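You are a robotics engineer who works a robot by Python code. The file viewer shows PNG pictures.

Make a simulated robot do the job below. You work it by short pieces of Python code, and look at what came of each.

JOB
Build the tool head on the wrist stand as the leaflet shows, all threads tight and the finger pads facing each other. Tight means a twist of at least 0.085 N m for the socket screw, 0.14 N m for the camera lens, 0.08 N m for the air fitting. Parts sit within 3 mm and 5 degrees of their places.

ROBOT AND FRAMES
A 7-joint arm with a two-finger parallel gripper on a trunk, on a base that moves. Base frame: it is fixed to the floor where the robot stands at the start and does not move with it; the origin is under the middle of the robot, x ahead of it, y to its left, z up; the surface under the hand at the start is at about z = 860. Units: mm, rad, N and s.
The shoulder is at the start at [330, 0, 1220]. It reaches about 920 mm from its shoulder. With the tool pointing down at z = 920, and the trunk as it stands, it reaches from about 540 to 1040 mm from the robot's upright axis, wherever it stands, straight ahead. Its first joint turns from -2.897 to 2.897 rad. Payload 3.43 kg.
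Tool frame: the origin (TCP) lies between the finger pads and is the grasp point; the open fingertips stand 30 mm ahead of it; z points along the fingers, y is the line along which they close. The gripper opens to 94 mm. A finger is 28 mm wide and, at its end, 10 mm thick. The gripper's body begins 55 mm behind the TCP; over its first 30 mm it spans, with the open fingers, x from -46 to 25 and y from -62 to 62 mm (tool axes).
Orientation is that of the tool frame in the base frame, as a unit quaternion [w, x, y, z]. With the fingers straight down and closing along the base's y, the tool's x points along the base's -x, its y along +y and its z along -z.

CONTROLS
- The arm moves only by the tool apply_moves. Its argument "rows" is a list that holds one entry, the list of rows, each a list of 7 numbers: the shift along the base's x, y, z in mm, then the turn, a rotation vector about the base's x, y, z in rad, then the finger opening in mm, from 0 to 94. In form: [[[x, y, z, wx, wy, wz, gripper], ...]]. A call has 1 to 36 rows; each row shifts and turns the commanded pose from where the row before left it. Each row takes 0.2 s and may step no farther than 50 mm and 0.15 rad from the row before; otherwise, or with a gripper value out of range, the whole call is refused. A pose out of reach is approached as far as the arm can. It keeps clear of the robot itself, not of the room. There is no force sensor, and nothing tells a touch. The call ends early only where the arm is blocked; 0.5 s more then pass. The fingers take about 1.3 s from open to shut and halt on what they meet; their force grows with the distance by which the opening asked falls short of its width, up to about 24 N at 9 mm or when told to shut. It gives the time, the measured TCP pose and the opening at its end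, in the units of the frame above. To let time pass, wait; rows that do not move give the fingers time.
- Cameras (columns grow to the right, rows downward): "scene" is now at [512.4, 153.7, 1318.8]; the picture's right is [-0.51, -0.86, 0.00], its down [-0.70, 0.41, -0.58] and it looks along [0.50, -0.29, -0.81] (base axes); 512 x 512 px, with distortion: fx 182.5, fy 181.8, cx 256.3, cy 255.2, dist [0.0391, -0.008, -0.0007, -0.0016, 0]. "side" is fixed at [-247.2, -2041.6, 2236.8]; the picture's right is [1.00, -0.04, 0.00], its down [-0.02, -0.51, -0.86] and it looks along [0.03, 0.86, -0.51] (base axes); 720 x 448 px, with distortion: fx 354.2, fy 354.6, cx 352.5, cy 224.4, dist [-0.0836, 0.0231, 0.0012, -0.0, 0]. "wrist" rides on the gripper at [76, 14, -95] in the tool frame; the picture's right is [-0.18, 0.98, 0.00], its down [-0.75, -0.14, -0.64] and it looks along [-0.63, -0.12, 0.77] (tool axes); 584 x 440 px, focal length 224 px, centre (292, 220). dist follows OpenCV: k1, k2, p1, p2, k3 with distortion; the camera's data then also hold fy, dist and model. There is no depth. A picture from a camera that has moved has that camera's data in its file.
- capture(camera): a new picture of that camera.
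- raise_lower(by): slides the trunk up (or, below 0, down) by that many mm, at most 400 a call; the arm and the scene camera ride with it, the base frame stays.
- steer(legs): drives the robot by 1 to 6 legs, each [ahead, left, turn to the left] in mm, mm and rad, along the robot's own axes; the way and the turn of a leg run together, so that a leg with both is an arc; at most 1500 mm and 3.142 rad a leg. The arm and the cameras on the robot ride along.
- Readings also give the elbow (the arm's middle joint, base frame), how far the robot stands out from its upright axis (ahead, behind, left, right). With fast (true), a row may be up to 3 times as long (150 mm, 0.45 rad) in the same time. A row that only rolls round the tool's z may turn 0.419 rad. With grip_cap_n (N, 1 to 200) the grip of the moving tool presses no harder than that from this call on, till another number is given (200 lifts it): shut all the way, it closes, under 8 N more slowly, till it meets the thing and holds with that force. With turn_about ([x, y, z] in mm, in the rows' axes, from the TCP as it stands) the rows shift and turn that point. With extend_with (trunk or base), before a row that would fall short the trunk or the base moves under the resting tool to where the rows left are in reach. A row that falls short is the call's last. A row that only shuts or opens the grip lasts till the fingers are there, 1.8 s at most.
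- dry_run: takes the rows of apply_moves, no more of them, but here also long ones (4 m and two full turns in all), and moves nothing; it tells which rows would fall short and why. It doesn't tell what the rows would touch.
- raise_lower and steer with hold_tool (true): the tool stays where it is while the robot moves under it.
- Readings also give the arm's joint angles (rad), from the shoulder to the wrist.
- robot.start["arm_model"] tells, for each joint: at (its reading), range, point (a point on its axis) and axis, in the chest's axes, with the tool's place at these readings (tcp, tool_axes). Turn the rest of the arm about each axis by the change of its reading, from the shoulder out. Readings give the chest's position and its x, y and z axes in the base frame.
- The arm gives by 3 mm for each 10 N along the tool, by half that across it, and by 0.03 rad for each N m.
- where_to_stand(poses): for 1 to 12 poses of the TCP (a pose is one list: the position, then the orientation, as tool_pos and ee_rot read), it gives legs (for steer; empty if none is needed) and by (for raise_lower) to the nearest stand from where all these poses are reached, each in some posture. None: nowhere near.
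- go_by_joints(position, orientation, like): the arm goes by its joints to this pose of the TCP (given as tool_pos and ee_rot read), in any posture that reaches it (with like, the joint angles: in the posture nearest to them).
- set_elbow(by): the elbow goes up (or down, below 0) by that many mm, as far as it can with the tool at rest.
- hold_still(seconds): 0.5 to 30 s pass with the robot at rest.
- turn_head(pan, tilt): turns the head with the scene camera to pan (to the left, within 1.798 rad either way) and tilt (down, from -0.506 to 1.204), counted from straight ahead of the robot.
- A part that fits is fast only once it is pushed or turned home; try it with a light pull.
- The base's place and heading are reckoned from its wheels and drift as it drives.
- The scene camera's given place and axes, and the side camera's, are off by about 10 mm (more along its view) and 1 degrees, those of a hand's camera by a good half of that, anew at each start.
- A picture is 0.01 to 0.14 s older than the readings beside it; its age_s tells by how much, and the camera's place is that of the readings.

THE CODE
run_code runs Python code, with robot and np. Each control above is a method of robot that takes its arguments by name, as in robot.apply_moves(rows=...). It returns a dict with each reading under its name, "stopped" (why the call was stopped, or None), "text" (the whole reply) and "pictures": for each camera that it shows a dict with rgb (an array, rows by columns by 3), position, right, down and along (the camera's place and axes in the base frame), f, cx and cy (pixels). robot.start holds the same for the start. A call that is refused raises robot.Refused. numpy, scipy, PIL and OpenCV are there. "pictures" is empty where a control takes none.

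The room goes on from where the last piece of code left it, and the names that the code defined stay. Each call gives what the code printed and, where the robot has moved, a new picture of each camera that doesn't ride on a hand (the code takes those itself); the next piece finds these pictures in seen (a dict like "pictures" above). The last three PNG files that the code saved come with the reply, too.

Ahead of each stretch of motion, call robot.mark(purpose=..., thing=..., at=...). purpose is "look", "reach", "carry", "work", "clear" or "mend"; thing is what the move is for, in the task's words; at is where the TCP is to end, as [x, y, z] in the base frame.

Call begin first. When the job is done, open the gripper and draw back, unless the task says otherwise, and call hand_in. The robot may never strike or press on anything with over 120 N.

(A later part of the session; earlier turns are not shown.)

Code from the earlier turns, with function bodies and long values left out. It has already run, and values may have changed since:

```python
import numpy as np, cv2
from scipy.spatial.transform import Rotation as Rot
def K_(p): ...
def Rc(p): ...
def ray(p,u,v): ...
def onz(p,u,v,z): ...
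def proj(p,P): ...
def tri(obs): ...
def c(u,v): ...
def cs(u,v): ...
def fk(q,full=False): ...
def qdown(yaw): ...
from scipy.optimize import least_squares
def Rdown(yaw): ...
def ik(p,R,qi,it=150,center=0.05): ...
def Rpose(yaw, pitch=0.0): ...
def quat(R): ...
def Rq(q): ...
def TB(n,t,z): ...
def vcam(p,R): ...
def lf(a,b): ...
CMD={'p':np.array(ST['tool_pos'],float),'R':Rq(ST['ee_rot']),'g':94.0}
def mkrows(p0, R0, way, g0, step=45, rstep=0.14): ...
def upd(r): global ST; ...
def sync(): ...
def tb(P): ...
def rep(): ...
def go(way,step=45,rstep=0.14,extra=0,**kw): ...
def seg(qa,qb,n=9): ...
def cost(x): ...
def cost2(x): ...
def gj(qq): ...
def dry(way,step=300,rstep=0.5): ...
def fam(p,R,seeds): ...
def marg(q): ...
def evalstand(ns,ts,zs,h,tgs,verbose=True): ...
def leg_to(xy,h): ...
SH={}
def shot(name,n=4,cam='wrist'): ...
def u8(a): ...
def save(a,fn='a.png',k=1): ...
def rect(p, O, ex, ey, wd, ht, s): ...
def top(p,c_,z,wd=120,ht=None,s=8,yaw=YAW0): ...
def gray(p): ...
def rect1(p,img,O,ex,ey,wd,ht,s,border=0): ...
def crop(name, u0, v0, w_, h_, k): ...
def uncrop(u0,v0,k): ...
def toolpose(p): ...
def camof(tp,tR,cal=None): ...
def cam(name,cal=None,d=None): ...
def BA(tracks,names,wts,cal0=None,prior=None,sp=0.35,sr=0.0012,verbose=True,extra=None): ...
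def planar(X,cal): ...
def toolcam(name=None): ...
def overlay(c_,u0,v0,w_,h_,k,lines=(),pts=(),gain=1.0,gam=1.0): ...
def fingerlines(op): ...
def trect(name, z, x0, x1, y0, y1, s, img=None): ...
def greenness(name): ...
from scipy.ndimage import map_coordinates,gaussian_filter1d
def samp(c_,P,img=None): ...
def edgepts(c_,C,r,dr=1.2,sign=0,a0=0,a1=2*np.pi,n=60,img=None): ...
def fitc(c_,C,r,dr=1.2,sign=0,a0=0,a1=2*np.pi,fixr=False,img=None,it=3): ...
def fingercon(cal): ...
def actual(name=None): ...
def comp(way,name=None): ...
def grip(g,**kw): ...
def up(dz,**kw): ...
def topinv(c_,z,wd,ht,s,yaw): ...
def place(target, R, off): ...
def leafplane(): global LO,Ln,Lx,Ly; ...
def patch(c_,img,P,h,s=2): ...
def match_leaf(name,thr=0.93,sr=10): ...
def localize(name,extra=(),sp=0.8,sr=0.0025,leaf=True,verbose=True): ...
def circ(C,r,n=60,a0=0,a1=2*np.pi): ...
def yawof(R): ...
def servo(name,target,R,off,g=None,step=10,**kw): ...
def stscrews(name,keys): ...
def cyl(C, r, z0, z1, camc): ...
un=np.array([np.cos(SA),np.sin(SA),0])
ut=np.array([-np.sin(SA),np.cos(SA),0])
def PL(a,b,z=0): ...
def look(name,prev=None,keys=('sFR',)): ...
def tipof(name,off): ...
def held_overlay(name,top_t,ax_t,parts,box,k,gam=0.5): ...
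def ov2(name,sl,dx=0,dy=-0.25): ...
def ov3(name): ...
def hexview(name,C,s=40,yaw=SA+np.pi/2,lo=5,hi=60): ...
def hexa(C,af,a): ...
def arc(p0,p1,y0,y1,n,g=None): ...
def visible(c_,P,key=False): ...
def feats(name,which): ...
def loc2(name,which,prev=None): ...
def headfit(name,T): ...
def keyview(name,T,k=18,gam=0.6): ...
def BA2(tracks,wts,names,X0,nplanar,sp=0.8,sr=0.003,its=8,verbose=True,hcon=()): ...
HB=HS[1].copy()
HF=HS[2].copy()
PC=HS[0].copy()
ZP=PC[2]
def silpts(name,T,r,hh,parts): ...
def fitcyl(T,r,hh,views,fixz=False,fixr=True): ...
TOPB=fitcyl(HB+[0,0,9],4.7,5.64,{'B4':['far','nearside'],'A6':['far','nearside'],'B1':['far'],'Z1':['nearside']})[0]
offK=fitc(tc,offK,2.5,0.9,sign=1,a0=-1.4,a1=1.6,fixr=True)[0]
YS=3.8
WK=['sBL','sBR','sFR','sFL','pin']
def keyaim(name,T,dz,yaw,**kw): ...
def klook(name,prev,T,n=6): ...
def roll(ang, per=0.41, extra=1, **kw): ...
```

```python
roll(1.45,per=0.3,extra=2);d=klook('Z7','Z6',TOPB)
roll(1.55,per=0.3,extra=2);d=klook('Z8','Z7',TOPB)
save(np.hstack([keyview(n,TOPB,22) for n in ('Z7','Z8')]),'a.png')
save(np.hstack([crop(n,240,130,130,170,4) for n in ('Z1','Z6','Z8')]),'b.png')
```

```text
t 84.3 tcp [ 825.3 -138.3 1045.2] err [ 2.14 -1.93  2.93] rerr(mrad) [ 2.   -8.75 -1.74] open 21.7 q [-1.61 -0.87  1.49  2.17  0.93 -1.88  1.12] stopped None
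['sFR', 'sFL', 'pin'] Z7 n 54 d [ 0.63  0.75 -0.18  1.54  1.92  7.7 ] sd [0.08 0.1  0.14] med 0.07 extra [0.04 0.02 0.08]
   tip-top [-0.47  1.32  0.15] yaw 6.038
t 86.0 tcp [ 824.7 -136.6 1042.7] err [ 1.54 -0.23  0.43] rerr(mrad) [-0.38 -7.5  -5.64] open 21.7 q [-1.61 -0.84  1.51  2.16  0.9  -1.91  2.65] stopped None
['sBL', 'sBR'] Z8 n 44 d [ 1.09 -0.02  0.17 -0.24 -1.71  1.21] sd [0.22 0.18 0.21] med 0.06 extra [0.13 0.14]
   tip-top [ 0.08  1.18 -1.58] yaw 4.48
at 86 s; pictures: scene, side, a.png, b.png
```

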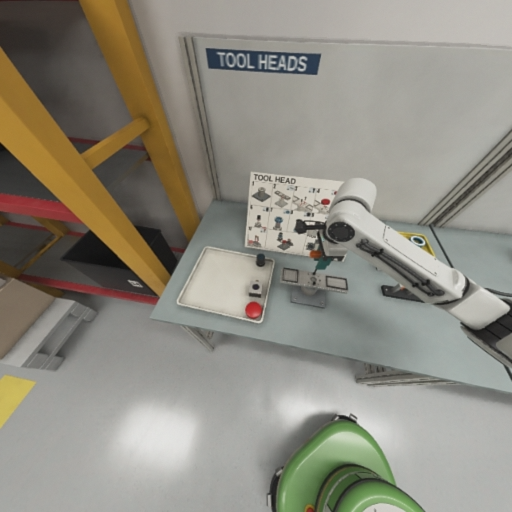

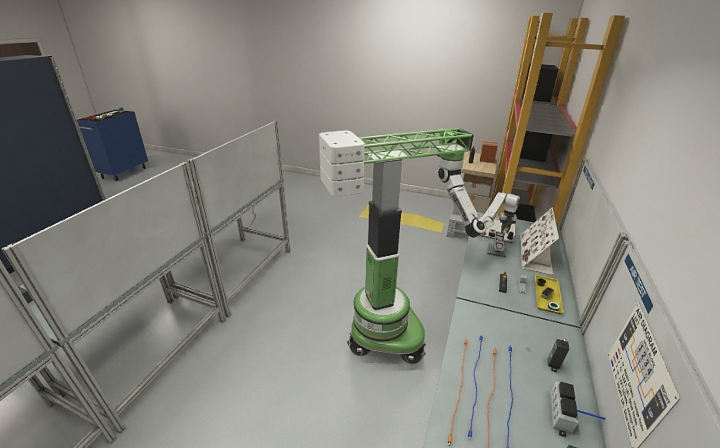

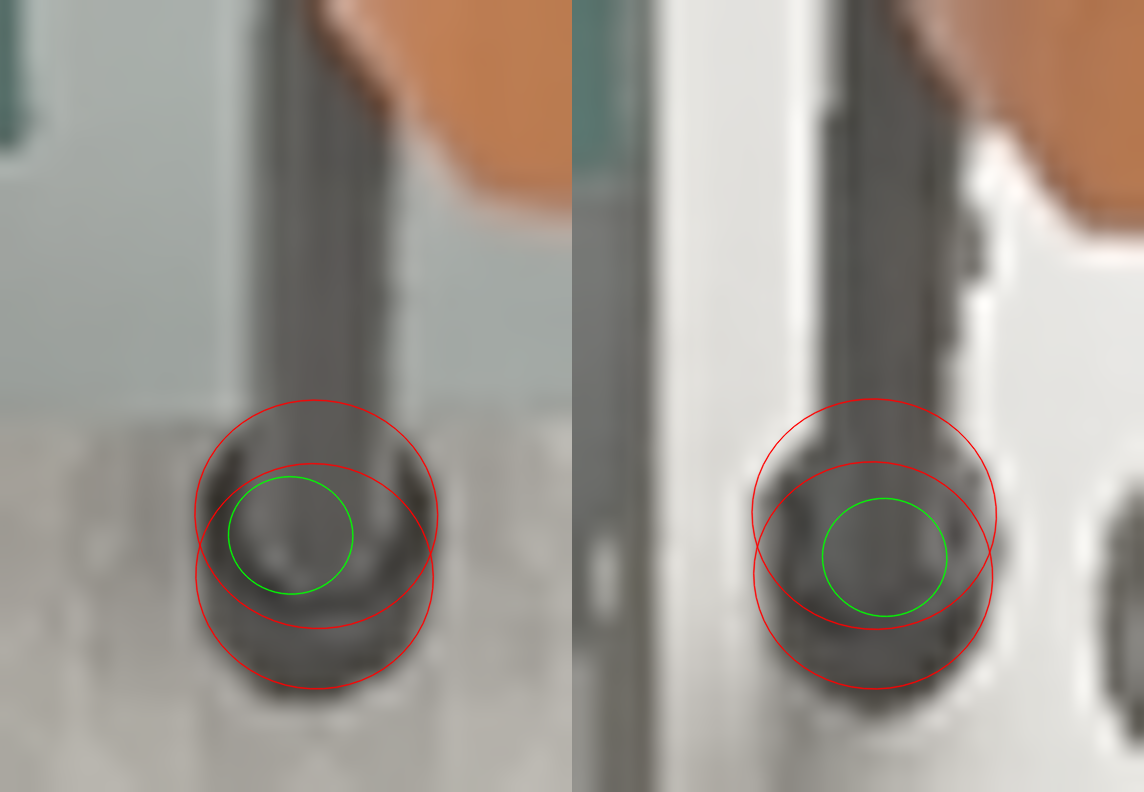

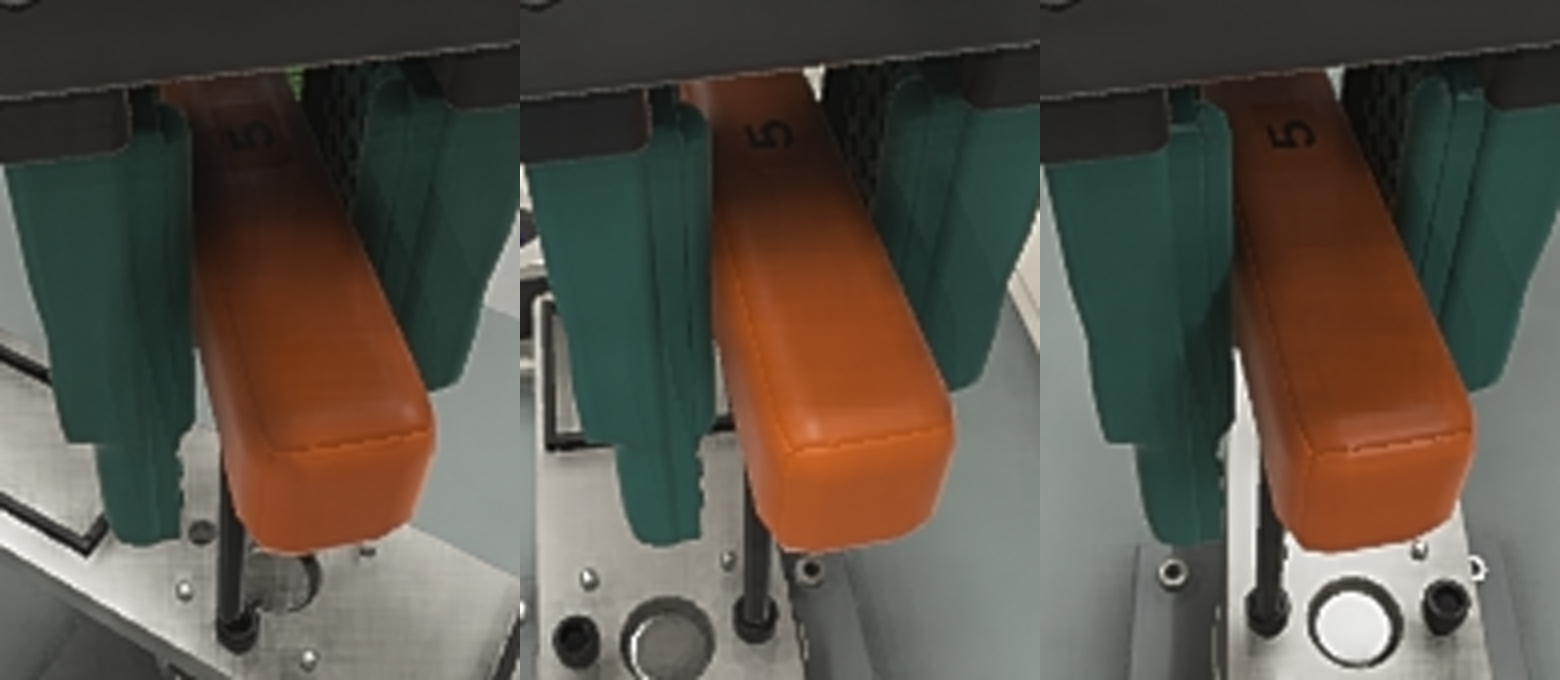

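```python
def headz(name,H,z0):
    # height of the head's underside, taking the head to stand on the hole's axis
    c_=cam(name);T=np.r_[H[:2],z0];a=np.arctan2(*(T-c_['position'])[1::-1]);out=[]
    for it in range(3):
        P=np.r_[edgepts(c_,T-[0,0,5.64],4.75,1.0,1,a+np.pi-1.5,a+np.pi-0.5,10)[0],edgepts(c_,T-[0,0,5.64],4.75,1.0,1,a+np.pi+0.5,a+np.pi+1.5,10)[0]]
        O=c_['position'];e=np.array([-np.sin(a),np.cos(a)])
        def f(x):
            Q=O+(P-O)*((x[0]-5.64-O[2])/(P[:,2]-O[2]))[:,None];return np.linalg.norm(Q[:,:2]-H[:2]-e*x[1],axis=1)-4.75
        s_=least_squares(f,[T[2],0],loss='cauchy',f_scale=0.15);T=np.r_[H[:2]+e*s_.x[1],s_.x[0]]
    return np.round([s_.x[0],s_.x[1]],2)
for n in ('Z1','Z2','Z3','Z4','Z5','Z6','Z7','Z8'): print(n,headz(n,HB,954.3),headz(n,HF,954.3) if n in('Z6','Z8') else '')
def v2(name,k=14):
    c_=cam(name);u=np.array([583,439])-proj(c_,PC+[0,0,8])[0]
    return overlay(c_,int(u[0]-38),int(u[1]-18),76,36,k,[circ(H+[0,0,z],4.7) for H in (HB,HF) for z in (9.9,4.26)],gam=0.6)
save(np.vstack([v2('Z6'),v2('Z8')]),'a.png')
```

```text
Z1 [954.17   0.24] 
Z2 [954.59  -0.08] 
Z3 [953.72   0.16] 
Z4 [954.08   0.12] 
Z5 [953.61   0.42] 
Z6 [953.17  -0.16] [953.25  -0.11]
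Z7 [953.88  -0.29] 
Z8 [953.56   0.05] [954.39   0.22]
at 86 s; pictures: a.png
```

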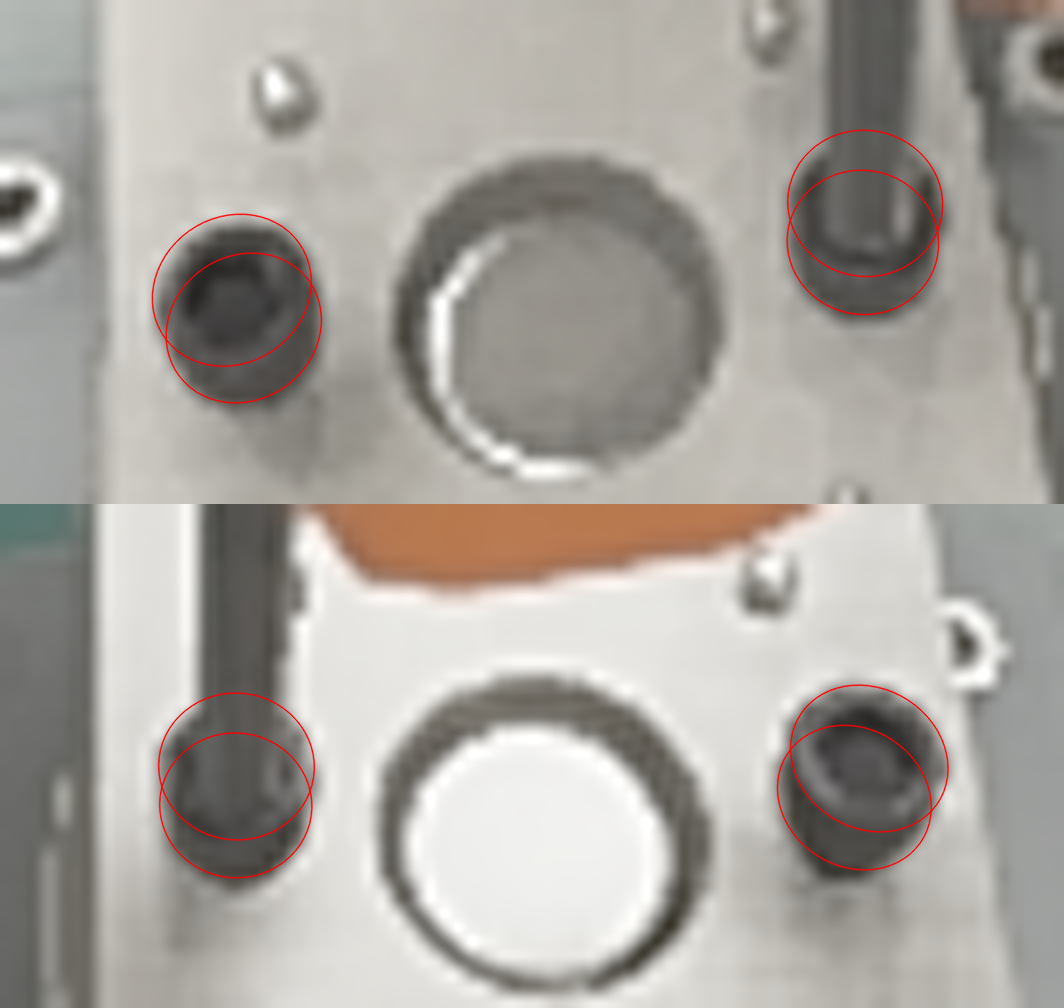

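```python
up(-2.5,step=1.3);roll(0.25,per=0.25,extra=2);d=klook('Z9','Z8',TOPB);print(headz('Z9',HB,953.5))
```

```text
t 86.8 tcp [ 825.1 -136.8 1040.1] err [ 1.94 -0.43  0.33] rerr(mrad) [-0.38 -7.5  -5.64] open 21.7 q [-1.61 -0.84  1.51  2.16  0.9  -1.91  2.65] stopped None
t 87.9 tcp [ 825.2 -136.6 1040.1] err [ 2.04 -0.23  0.33] rerr(mrad) [-2.99 -8.56 -8.71] open 21.7 q [-1.62 -0.79  1.54  2.15  0.86 -1.94  2.87] stopped None
['sBL', 'sBR', 'sFR'] Z9 n 35 d [ 1.29 -0.43  2.01  2.54  2.36 -1.56] sd [0.27 0.19 0.21] med 0.11 extra [0.34 0.19 1.12]
   tip-top [ 0.36  0.99 -2.07] yaw 4.227
[955.18   0.22]
at 88 s; pictures: scene, side
```

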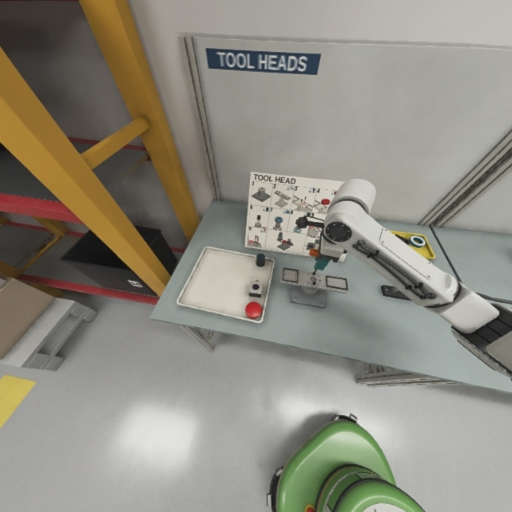

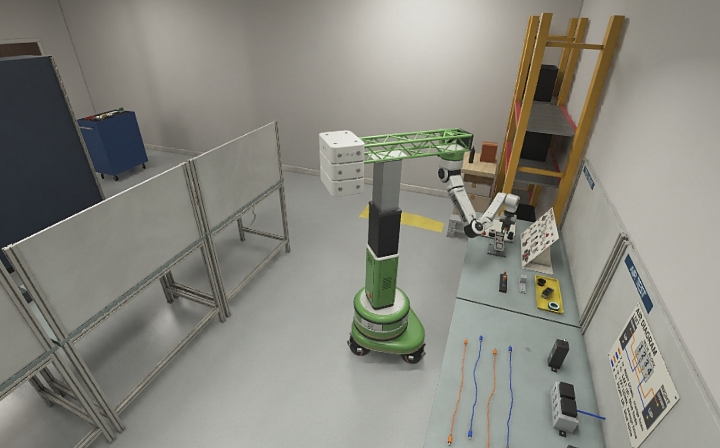

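```python
def occl(name,P,rad=4):
    # is the feature partly hidden by the plate, fingers or handle?
    c_=cam(name);O=c_['position']
    if P[2]<ZP-5:
        for z in (ZP,ZP-11.3):
            Q=O+(P-O)*(z-O[2])/(P[2]-O[2])-PC
            if abs(Q@un)<27.5+2.8 and abs(Q@ut)<111: return True
        for s_ in np.linspace(0,1,12):
            Q=P+(O-P)*s_*(933-P[2])/(O[2]-P[2])
            if np.linalg.norm(Q[:2]-PC[:2])<(34 if Q[2]>922 else 28): return True
    col=np.stack([samp(c_,circ(P,rad,16),c_['rgb'][...,k]) for k in range(3)],1);sat=(col.max(1)-col.min(1))/(col.max(1)+5)
    return sat.max()>0.3
_feats=feats
def feats(name,which):
    return [f for f in _feats(name,which) if not occl(name,f[0])]
for n,pv in (('Z5','Z4'),('Z8','Z7'),('Z9','Z8')):
    loc2(n,WK,pv);print(tipof(n,offK)-TOPB,headz(n,HB,953.5))
def handle_shift(name,ref='Y4'):
    out=[]
    def org(n): a=SH[n]['rgb'][::-1,::-1];return (a[...,0]-a[...,2])/(a.sum(2)+30)
    a=org(name);b=org(ref)
    def edge(p): p=gaussian_filter1d(p,0.7);h_=(p[:3].mean()+p[-3:].mean())/2;i=np.where(np.diff(np.sign(p-h_))!=0)[0][0];return i+(h_-p[i])/(p[i+1]-p[i])
    return np.round([edge(a[260:274,315:328].mean(1))-edge(b[260:274,315:328].mean(1)),edge(a[236:248,341:355].mean(0))-edge(b[236:248,341:355].mean(0))],2)
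for n in ('Z1','Z4','Z6','Z8','Z9'): print(n,handle_shift(n))
save(np.hstack([crop(n,240,130,130,190,4) for n in ('Z1','Z8','Z9')]),'b.png');save(np.hstack([keyview(n,TOPB,22) for n in ('Z8','Z9')]),'a.png')
```

```text
['sBL', 'sBR', 'pin'] Z5 n 0 d [ 0.67 -0.37  0.07  3.26 -1.36 -0.22] sd [0.34 0.25 0.35] med 0.12 extra [0.13 0.09 0.12]
[-0.72 -0.35  0.37] [953.38   0.34]
['sBL', 'sBR'] Z8 n 44 d [ 1.09 -0.02  0.17 -0.24 -1.71  1.21] sd [0.22 0.18 0.21] med 0.06 extra [0.13 0.14]
[ 0.08  1.18 -1.58] [953.56   0.05]
['sBL', 'sBR'] Z9 n 35 d [ 0.66 -0.18  1.05  0.11 -2.22 -1.37] sd [0.28 0.19 0.24] med 0.08 extra [0.28 0.1 ]
[ 0.15  1.03 -3.02] [954.52   0.03]
Z1 [-0.03 -0.26]
Z4 [ 0.08 -0.12]
Z6 [-0.2  -0.45]
Z8 [-0.37 -0.11]
Z9 [-0.45 -0.14]
at 88 s; pictures: b.png, a.png
```

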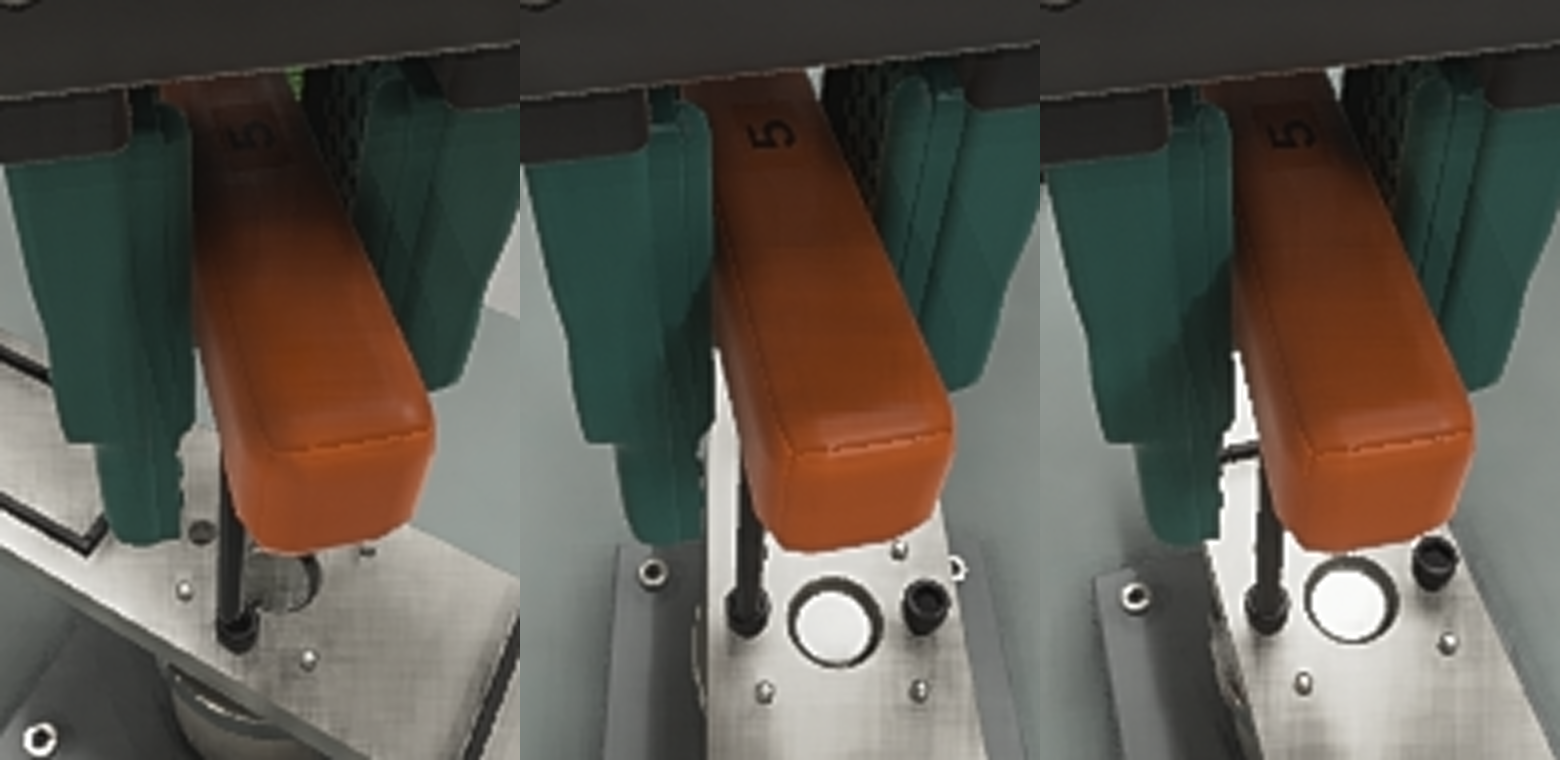

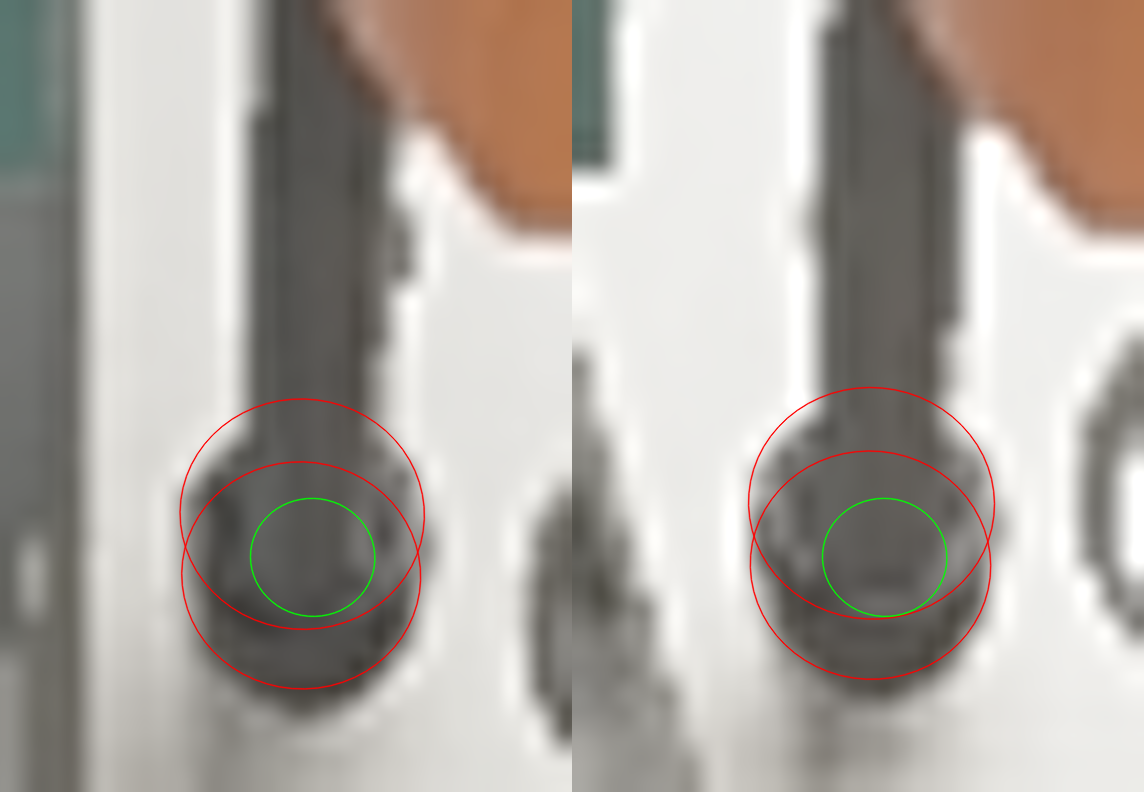

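```python
go([(CMD['p']+[-0.1,-0.9,0],None,None),(CMD['p']+[-0.1,-0.9,7.5],None,None)],step=3)
roll(-5.27,extra=3);d=klook('Z10','Z3',TOPB);print(headz('Z10',HB,953.5),handle_shift('Z10'))
save(np.hstack([keyview(n,TOPB,22) for n in ('Z1','Z10')]),'a.png')
```

```text
t 89.1 tcp [ 824.1 -139.  1046.3] err [ 1.04 -1.73 -0.97] rerr(mrad) [-2.02  1.39 -4.25] open 21.7 q [-1.63 -0.8   1.56  2.16  0.89 -1.96  2.87] stopped None
t 92.4 tcp [ 824.2 -138.8 1046.8] err [ 1.14 -1.53 -0.47] rerr(mrad) [-3.06  1.6   0.59] open 21.7 q [-1.62 -1.04  1.4   2.18  1.04 -1.74 -2.25] stopped None
['sBL', 'sBR'] Z10 n 0 d [ 0.13  0.54  0.26  0.7  -0.2  -0.96] sd [0.39 0.39 0.43] med 0.03 extra [0.03 0.03]
   tip-top [-1.89 -0.78  2.71] yaw 3.221
[953.8    0.17] [-0.1  -0.45]
at 92 s; pictures: scene, side, a.png
```

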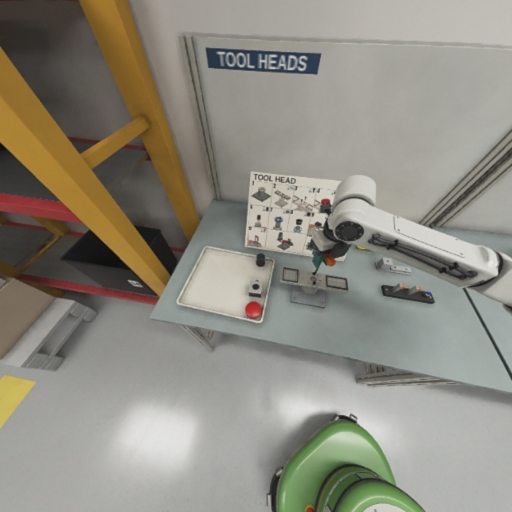

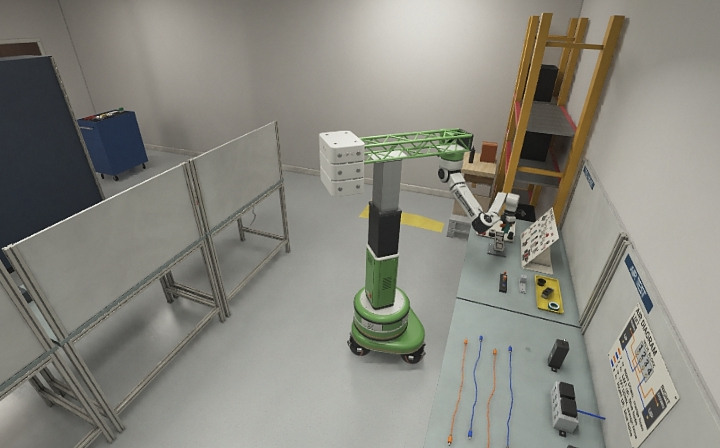

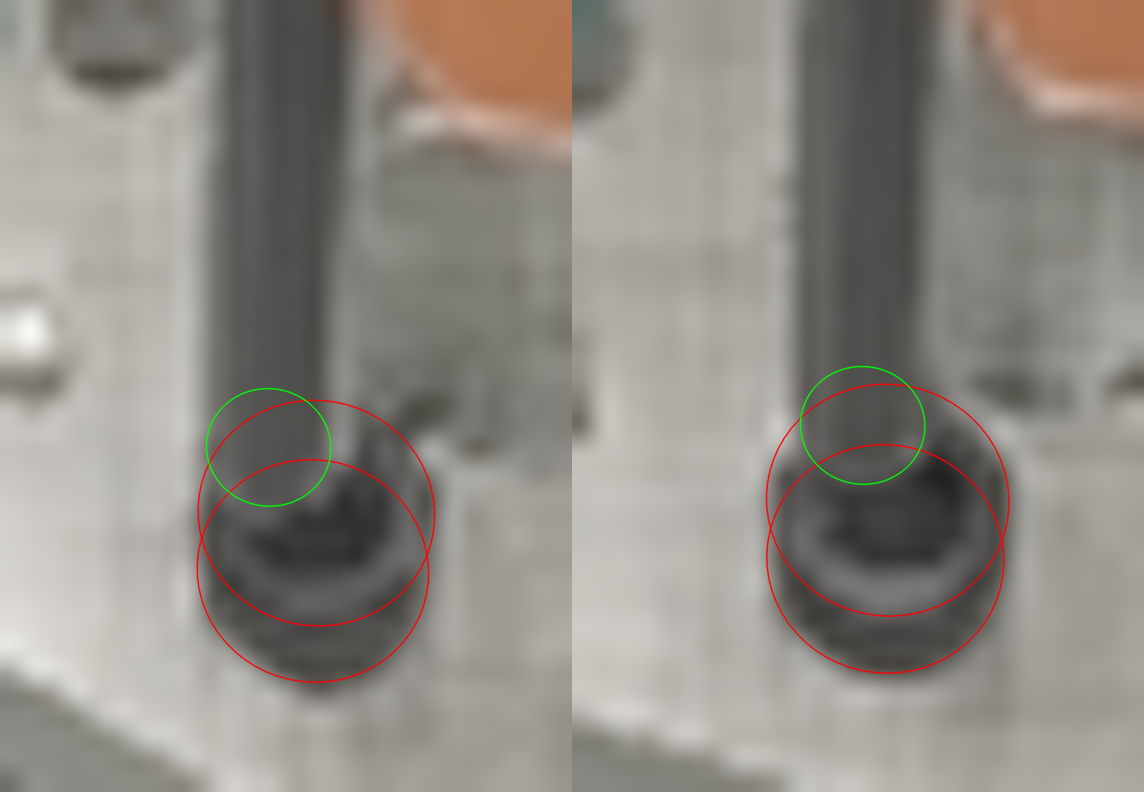

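```python
offK=np.array([-0.2,0.5,91.3]);kc=[11]
def kn(): kc[0]+=1;return 'Z%d'%kc[0]
def center_key(prev,T,yaw,tol=0.4,dz=(1.6,1.0,0.8,0.8)):
    for z in dz:
        keyaim(prev,T,z,yaw,step=4);n=kn();d=klook(n,prev,T);prev=n
        if np.hypot(d[0],d[1])<tol: break
    return prev,d
def insert_key(prev,T,depth=5.0):
    d=tipof(prev,offK)-T
    go([(CMD['p']+[-d[0]*0.5,-d[1]*0.5,-d[2]-depth],None,None)],step=1.6,extra=2);n=kn();d=klook(n,prev,T);return n,d
T=np.r_[HB[:2]+[0,-0.15],953.9];yw=yawof(cam('Z10')['tR'])%(2*np.pi)
prev,d=center_key('Z10',T,yw);im=keyview(prev,T,22)
prev,d=insert_key(prev,T,4.5);save(np.hstack([im,keyview(prev,T,22)]),'a.png')
```

```text
t 93.1 tcp [ 826.4 -137.1 1046.8] err [ 1.11 -0.54  0.51] rerr(mrad) [-7.53  0.86 -1.4 ] open 21.7 q [-1.63 -1.04  1.4   2.17  1.04 -1.74 -2.25] stopped None
['sBL', 'sBR'] Z12 n 0 d [ 0.31 -0.32  1.07 -1.08 -0.61 -1.11] sd [0.39 0.39 0.43] med 0.08 extra [0.07 0.09]
   tip-top [ 0.12 -0.42  2.36] yaw 3.217
t 93.8 tcp [ 825.5 -137.6 1044.8] err [ 0.26 -1.16 -0.14] rerr(mrad) [ 1.24 -1.45  3.33] open 21.7 q [-1.62 -1.04  1.4   2.17  1.04 -1.73 -2.27] stopped None
['sBL', 'sBR'] Z13 n 0 d [ 1.16 -0.45  0.35 -1.13 -1.91 -1.21] sd [0.39 0.39 0.43] med 0.05 extra [0.05 0.05]
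   tip-top [ 0.34 -0.12  0.77] yaw 3.227
t 95.1 tcp [ 825.6 -137.3 1042.3] err [ 0.53 -0.92  2.63] rerr(mrad) [1.16 0.55 3.34] open 21.7 q [-1.62 -1.04  1.39  2.16  1.03 -1.72 -2.27] stopped None
['sBL', 'sBR'] Z14 n 0 d [ 0.56  0.34  0.16  0.32 -0.87 -0.97] sd [0.38 0.38 0.42] med 0.03 extra [0.03 0.03]
   tip-top [ 0.45  0.01 -2.93] yaw 3.227
at 95 s; pictures: scene, side, a.png
```

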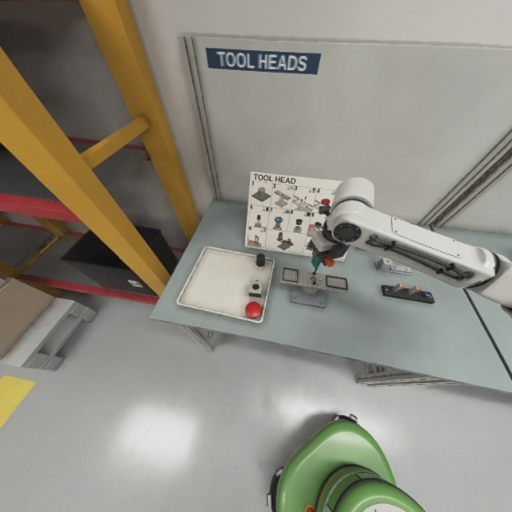

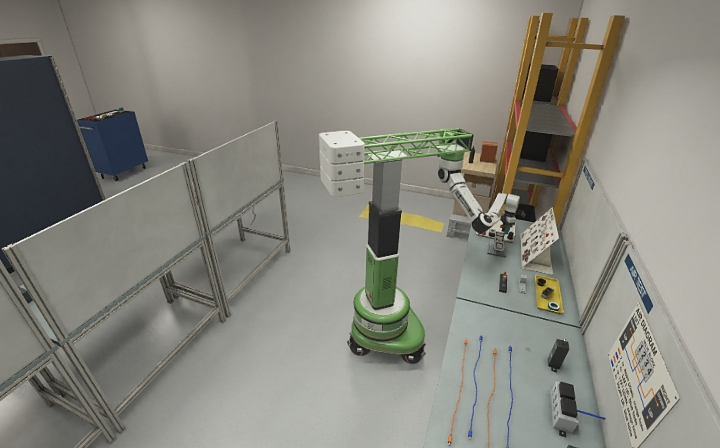

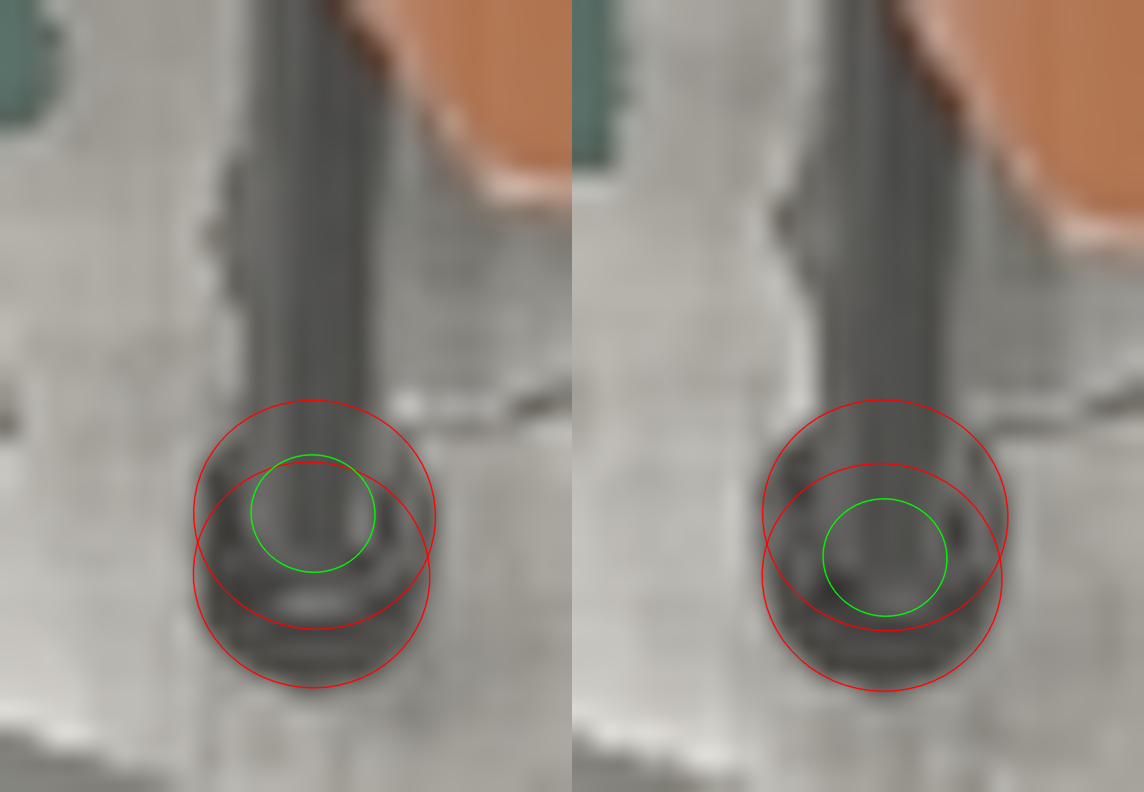

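```python
roll(5.236,extra=2);n=kn();d=klook(n,'Z9',T);prev=n;print(headz(n,HB,953),headz(n,HF,954),handle_shift(n))
save(np.hstack([keyview('Z9',T,22),keyview(n,T,22)]),'a.png');save(v2(n),'b.png')
```

```text
t 98.2 tcp [ 825.6 -137.2 1041.1] err [ 0.53 -0.82  1.43] rerr(mrad) [-5.07 -0.69 -3.78] open 21.7 q [-1.62 -0.83  1.52  2.15  0.9  -1.91  2.85] stopped None
['sBL', 'sBR'] Z15 n 36 d [ 0.79 -0.34  0.19  2.12 -1.59  2.01] sd [0.26 0.19 0.22] med 0.07 extra [0.14 0.15]
   tip-top [ 0.9  -0.19 -4.05] yaw 4.268
[953.31   0.18] [954.21   0.13] [-0.59 -0.22]
at 98 s; pictures: scene, side, a.png, b.png
```

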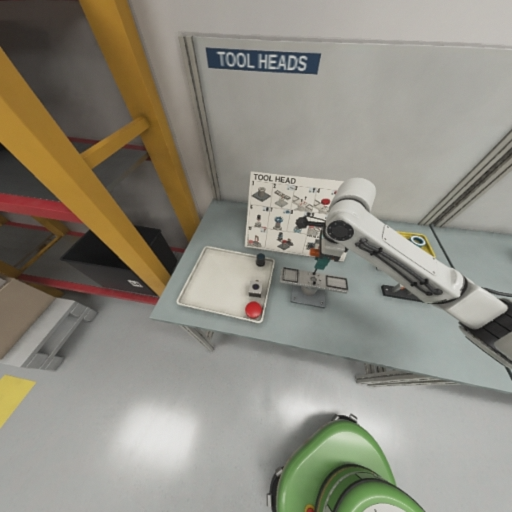

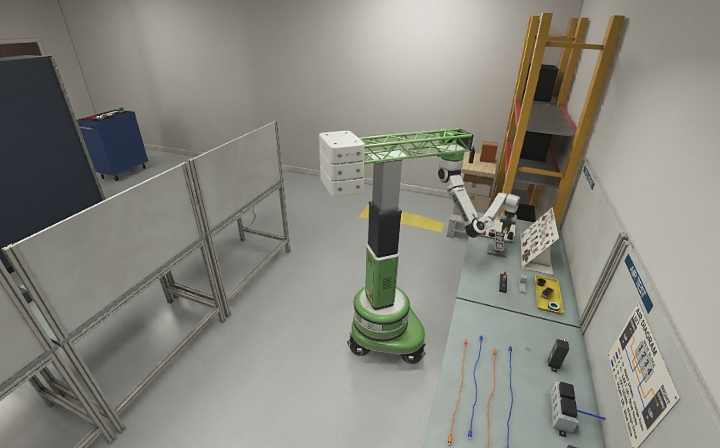

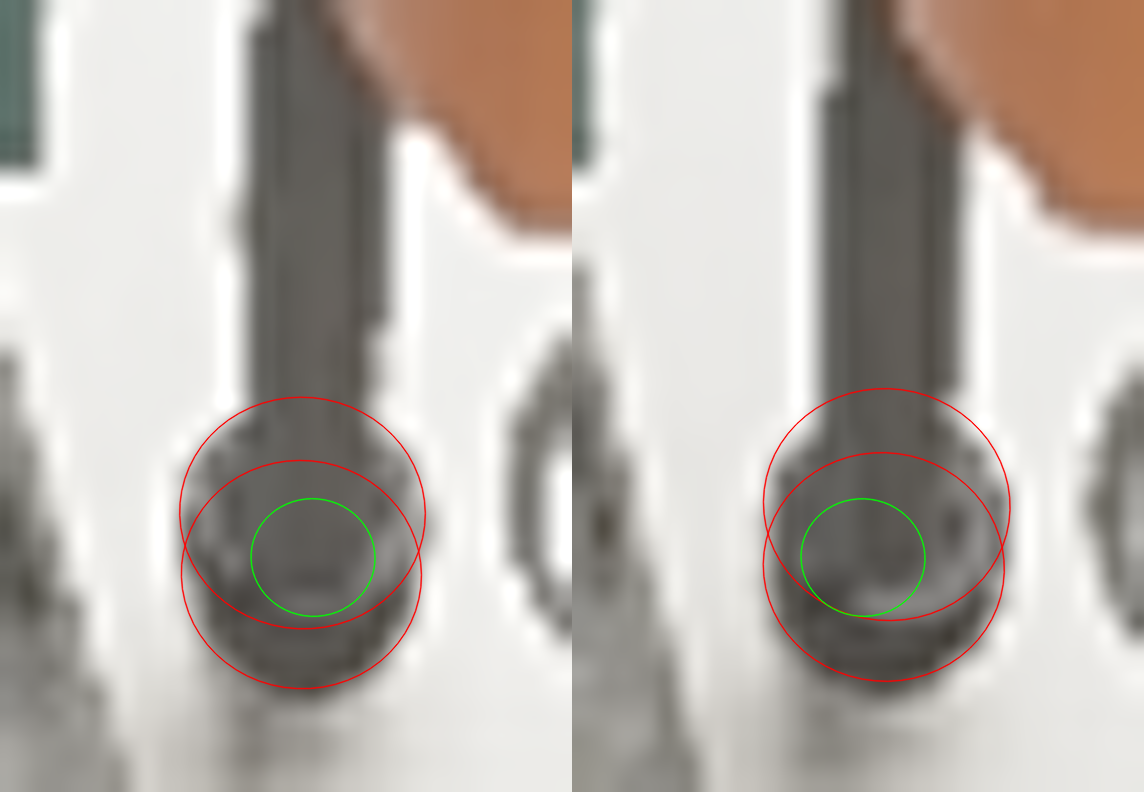

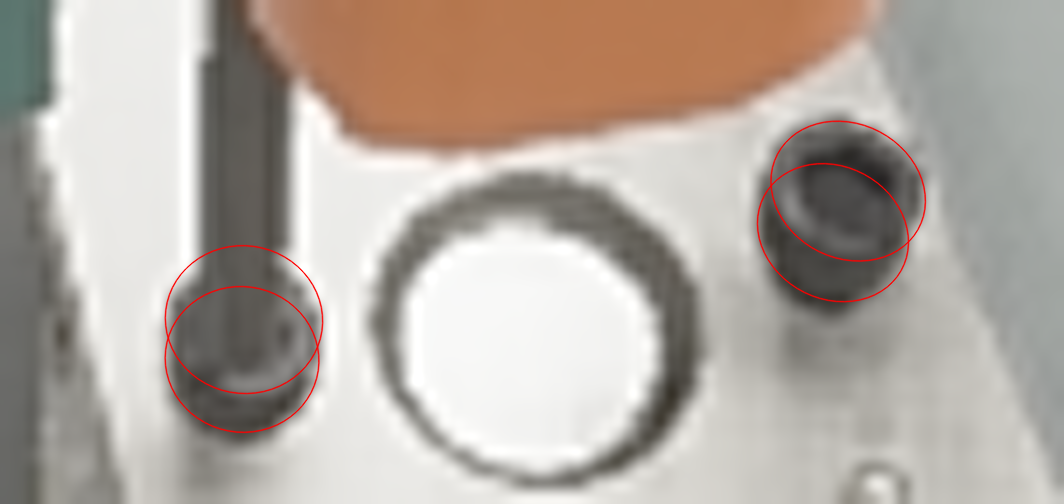

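```python
SOCK=3.05
def restroke(prev,H,back=5.236+0.03,ref='Z13',depth=4.9):
    top_z=tipof(prev,offK)[2]+SOCK;T=np.r_[H[:2],top_z];p0=CMD['p'].copy()
    up(8.5,step=4.3);roll(-back,extra=0);go([(p0+[0,0,5.0],None,None)],step=2,extra=2)
    n=kn();d=klook(n,ref,T);yw=yawof(cam(n)['tR'])
    if np.hypot(d[0],d[1])>0.55: n,d=center_key(n,T,yw,tol=0.5,dz=(0.8,0.6,0.6))
    n,d=insert_key(n,T,depth);return n,d,T
prev,d,T=restroke(prev,HB)
if d[2]<-2:
    roll(5.236,extra=2);n=kn();d=klook(n,'Z15',T);prev=n;print('tip z',tipof(n,offK)[2],headz(n,HB,952),handle_shift(n))
save(keyview(prev,np.r_[HB[:2],tipof(prev,offK)[2]+SOCK],22),'a.png')
```

```text
t 99.3 tcp [ 825.2 -137.7 1049.7] err [ 0.13 -1.32  1.53] rerr(mrad) [-5.07 -0.69 -2.71] open 21.7 q [-1.63 -0.84  1.54  2.16  0.92 -1.93  2.86] stopped None
t 102.3 tcp [ 825.1 -137.2 1049.5] err [ 0.03 -0.82  1.33] rerr(mrad) [-0.87  0.57 -0.58] open 21.7 q [-1.63 -1.04  1.41  2.17  1.05 -1.74 -2.29] stopped None
t 103.2 tcp [ 826.1 -138.2 1046.1] err [ 1.03 -1.82  1.43] rerr(mrad) [-2.76 -1.54 -2.59] open 21.7 q [-1.62 -1.02  1.41  2.17  1.03 -1.75 -2.3 ] stopped None
['sBL', 'sBR'] Z16 n 0 d [ 0.19 -0.33  0.09 -0.74 -0.27 -0.78] sd [0.38 0.39 0.42] med 0.02 extra [0.02 0.02]
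   tip-top [-0.2  -0.46  1.43] yaw 3.25
t 104.5 tcp [ 826.6 -138.2 1041.7] err [ 1.43 -2.05  3.37] rerr(mrad) [-10.98   2.01  -4.67] open 21.7 q [-1.63 -1.02  1.4   2.16  1.02 -1.75 -2.3 ] stopped None
['sBL', 'sBR'] Z17 n 0 d [ 0.88  0.55 -0.48  0.72 -1.23 -1.77] sd [0.38 0.38 0.42] med 0.05 extra [0.05 0.05]
   tip-top [ 0.1  -0.4  -2.93] yaw 3.25
t 107.7 tcp [ 825.3 -137.2 1040.3] err [ 0.13 -1.05  1.97] rerr(mrad) [-11.78  -5.03  -7.72] open 21.7 q [-1.62 -0.81  1.52  2.15  0.88 -1.93  2.82] stopped None
['sBL', 'sBR'] Z18 n 36 d [ 0.92  0.66 -0.2   1.36 -1.49 -1.63] sd [0.26 0.19 0.22] med 0.07 extra [0.35 0.13]
   tip-top [ 0.64  0.07 -3.91] yaw 4.293
tip z 948.9869649789325 [952.7    0.09] [-0.69 -0.12]
at 108 s; pictures: scene, side, a.png
```

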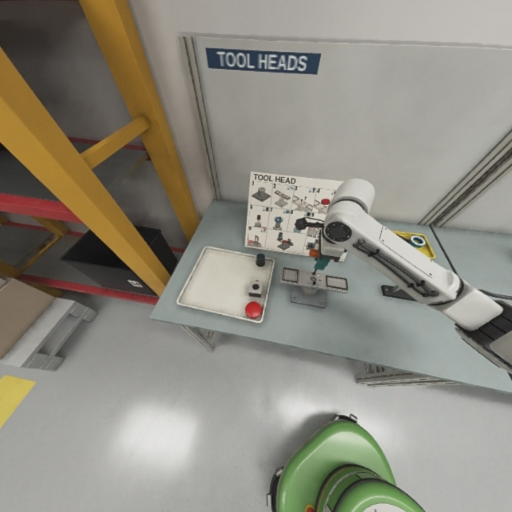

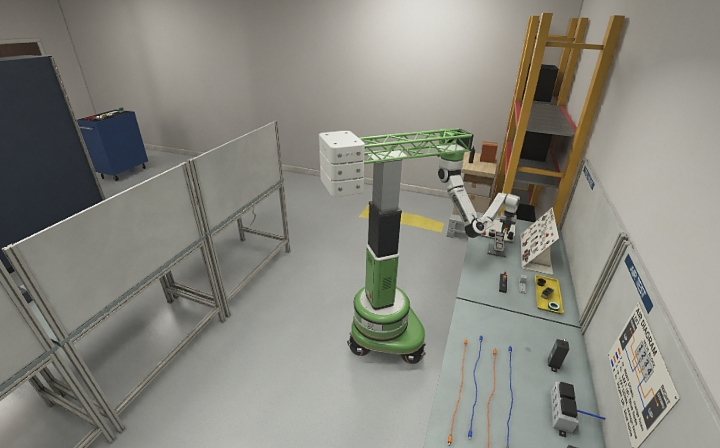

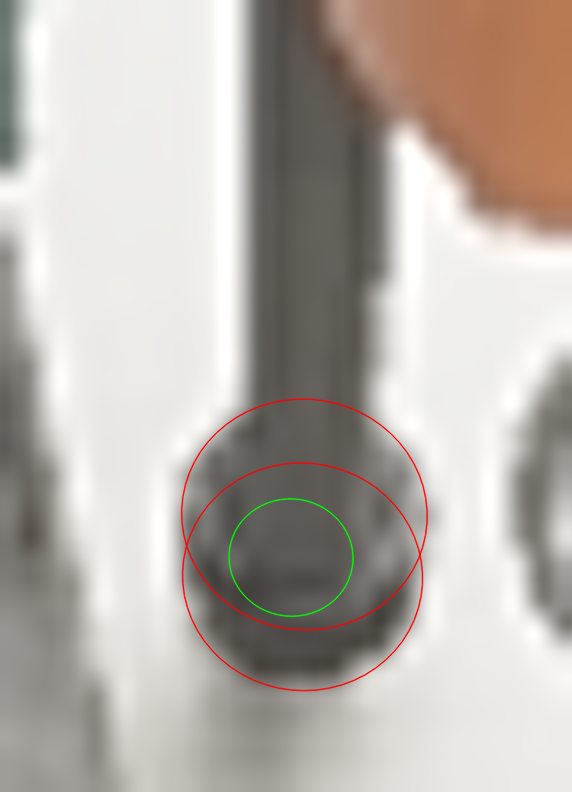

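```python
prev,d,T=restroke(prev,HB,depth=4.5)
if d[2]<-2:
    roll(5.236,extra=2);n=kn();d=klook(n,'Z15',T);prev=n;print('tip z',tipof(n,offK)[2],headz(n,HB,951.5),headz(n,HF,954),handle_shift(n))
save(keyview(prev,np.r_[HB[:2],tipof(prev,offK)[2]+SOCK],22),'a.png')
```

```text
t 108.4 tcp [ 826.2 -136.9 1047.4] err [ 1.03 -0.75  0.57] rerr(mrad) [-6.76 -1.76 -2.18] open 21.7 q [-1.63 -0.82  1.54  2.16  0.9  -1.94  2.82] stopped None
t 111.5 tcp [ 826.5 -137.  1047.3] err [ 1.33 -0.85  0.47] rerr(mrad) [-4.76 -1.63 -0.51] open 21.7 q [-1.63 -1.03  1.41  2.17  1.03 -1.75 -2.33] stopped None
t 112.4 tcp [ 827.7 -137.6 1043.7] err [ 2.53 -1.45  0.37] rerr(mrad) [-4.9   0.37 -0.64] open 21.7 q [-1.63 -1.03  1.4   2.17  1.03 -1.74 -2.33] stopped None
['sBL', 'sBR'] Z19 n 0 d [ 0.06  0.37 -0.13  0.47 -0.   -1.07] sd [0.38 0.38 0.42] med 0.03 extra [0.03 0.03]
   tip-top [0.38 0.21 0.21] yaw 3.28
t 113.5 tcp [ 826.4 -137.5 1039.7] err [ 1.42 -1.24  1.08] rerr(mrad) [-4.48 -5.61 -2.66] open 21.7 q [-1.62 -1.02  1.39  2.16  1.02 -1.74 -2.33] stopped None
['sBL', 'sBR'] Z20 n 0 d [ 0.43 -0.03  0.08 -0.11 -0.69 -0.07] sd [0.38 0.38 0.41] med 0.01 extra [0.01 0.01]
   tip-top [ 0.43 -0.73 -3.17] yaw 3.281
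t 116.8 tcp [ 826.  -137.8 1040.1] err [ 1.02 -1.54  1.48] rerr(mrad) [-2.86 -3.94 -6.12] open 21.7 q [-1.62 -0.81  1.53  2.15  0.88 -1.93  2.77] stopped None
['sBL', 'sBR'] Z21 n 36 d [ 0.31  0.27 -0.65  2.61  0.78  1.2 ] sd [0.26 0.19 0.23] med 0.07 extra [0.16 0.12]
   tip-top [ 0.77 -0.06 -4.19] yaw 4.328
tip z 947.8455219090116 [951.45   0.1 ] [953.62  -0.04] [-0.84 -0.12]
at 117 s; pictures: scene, side, a.png
```

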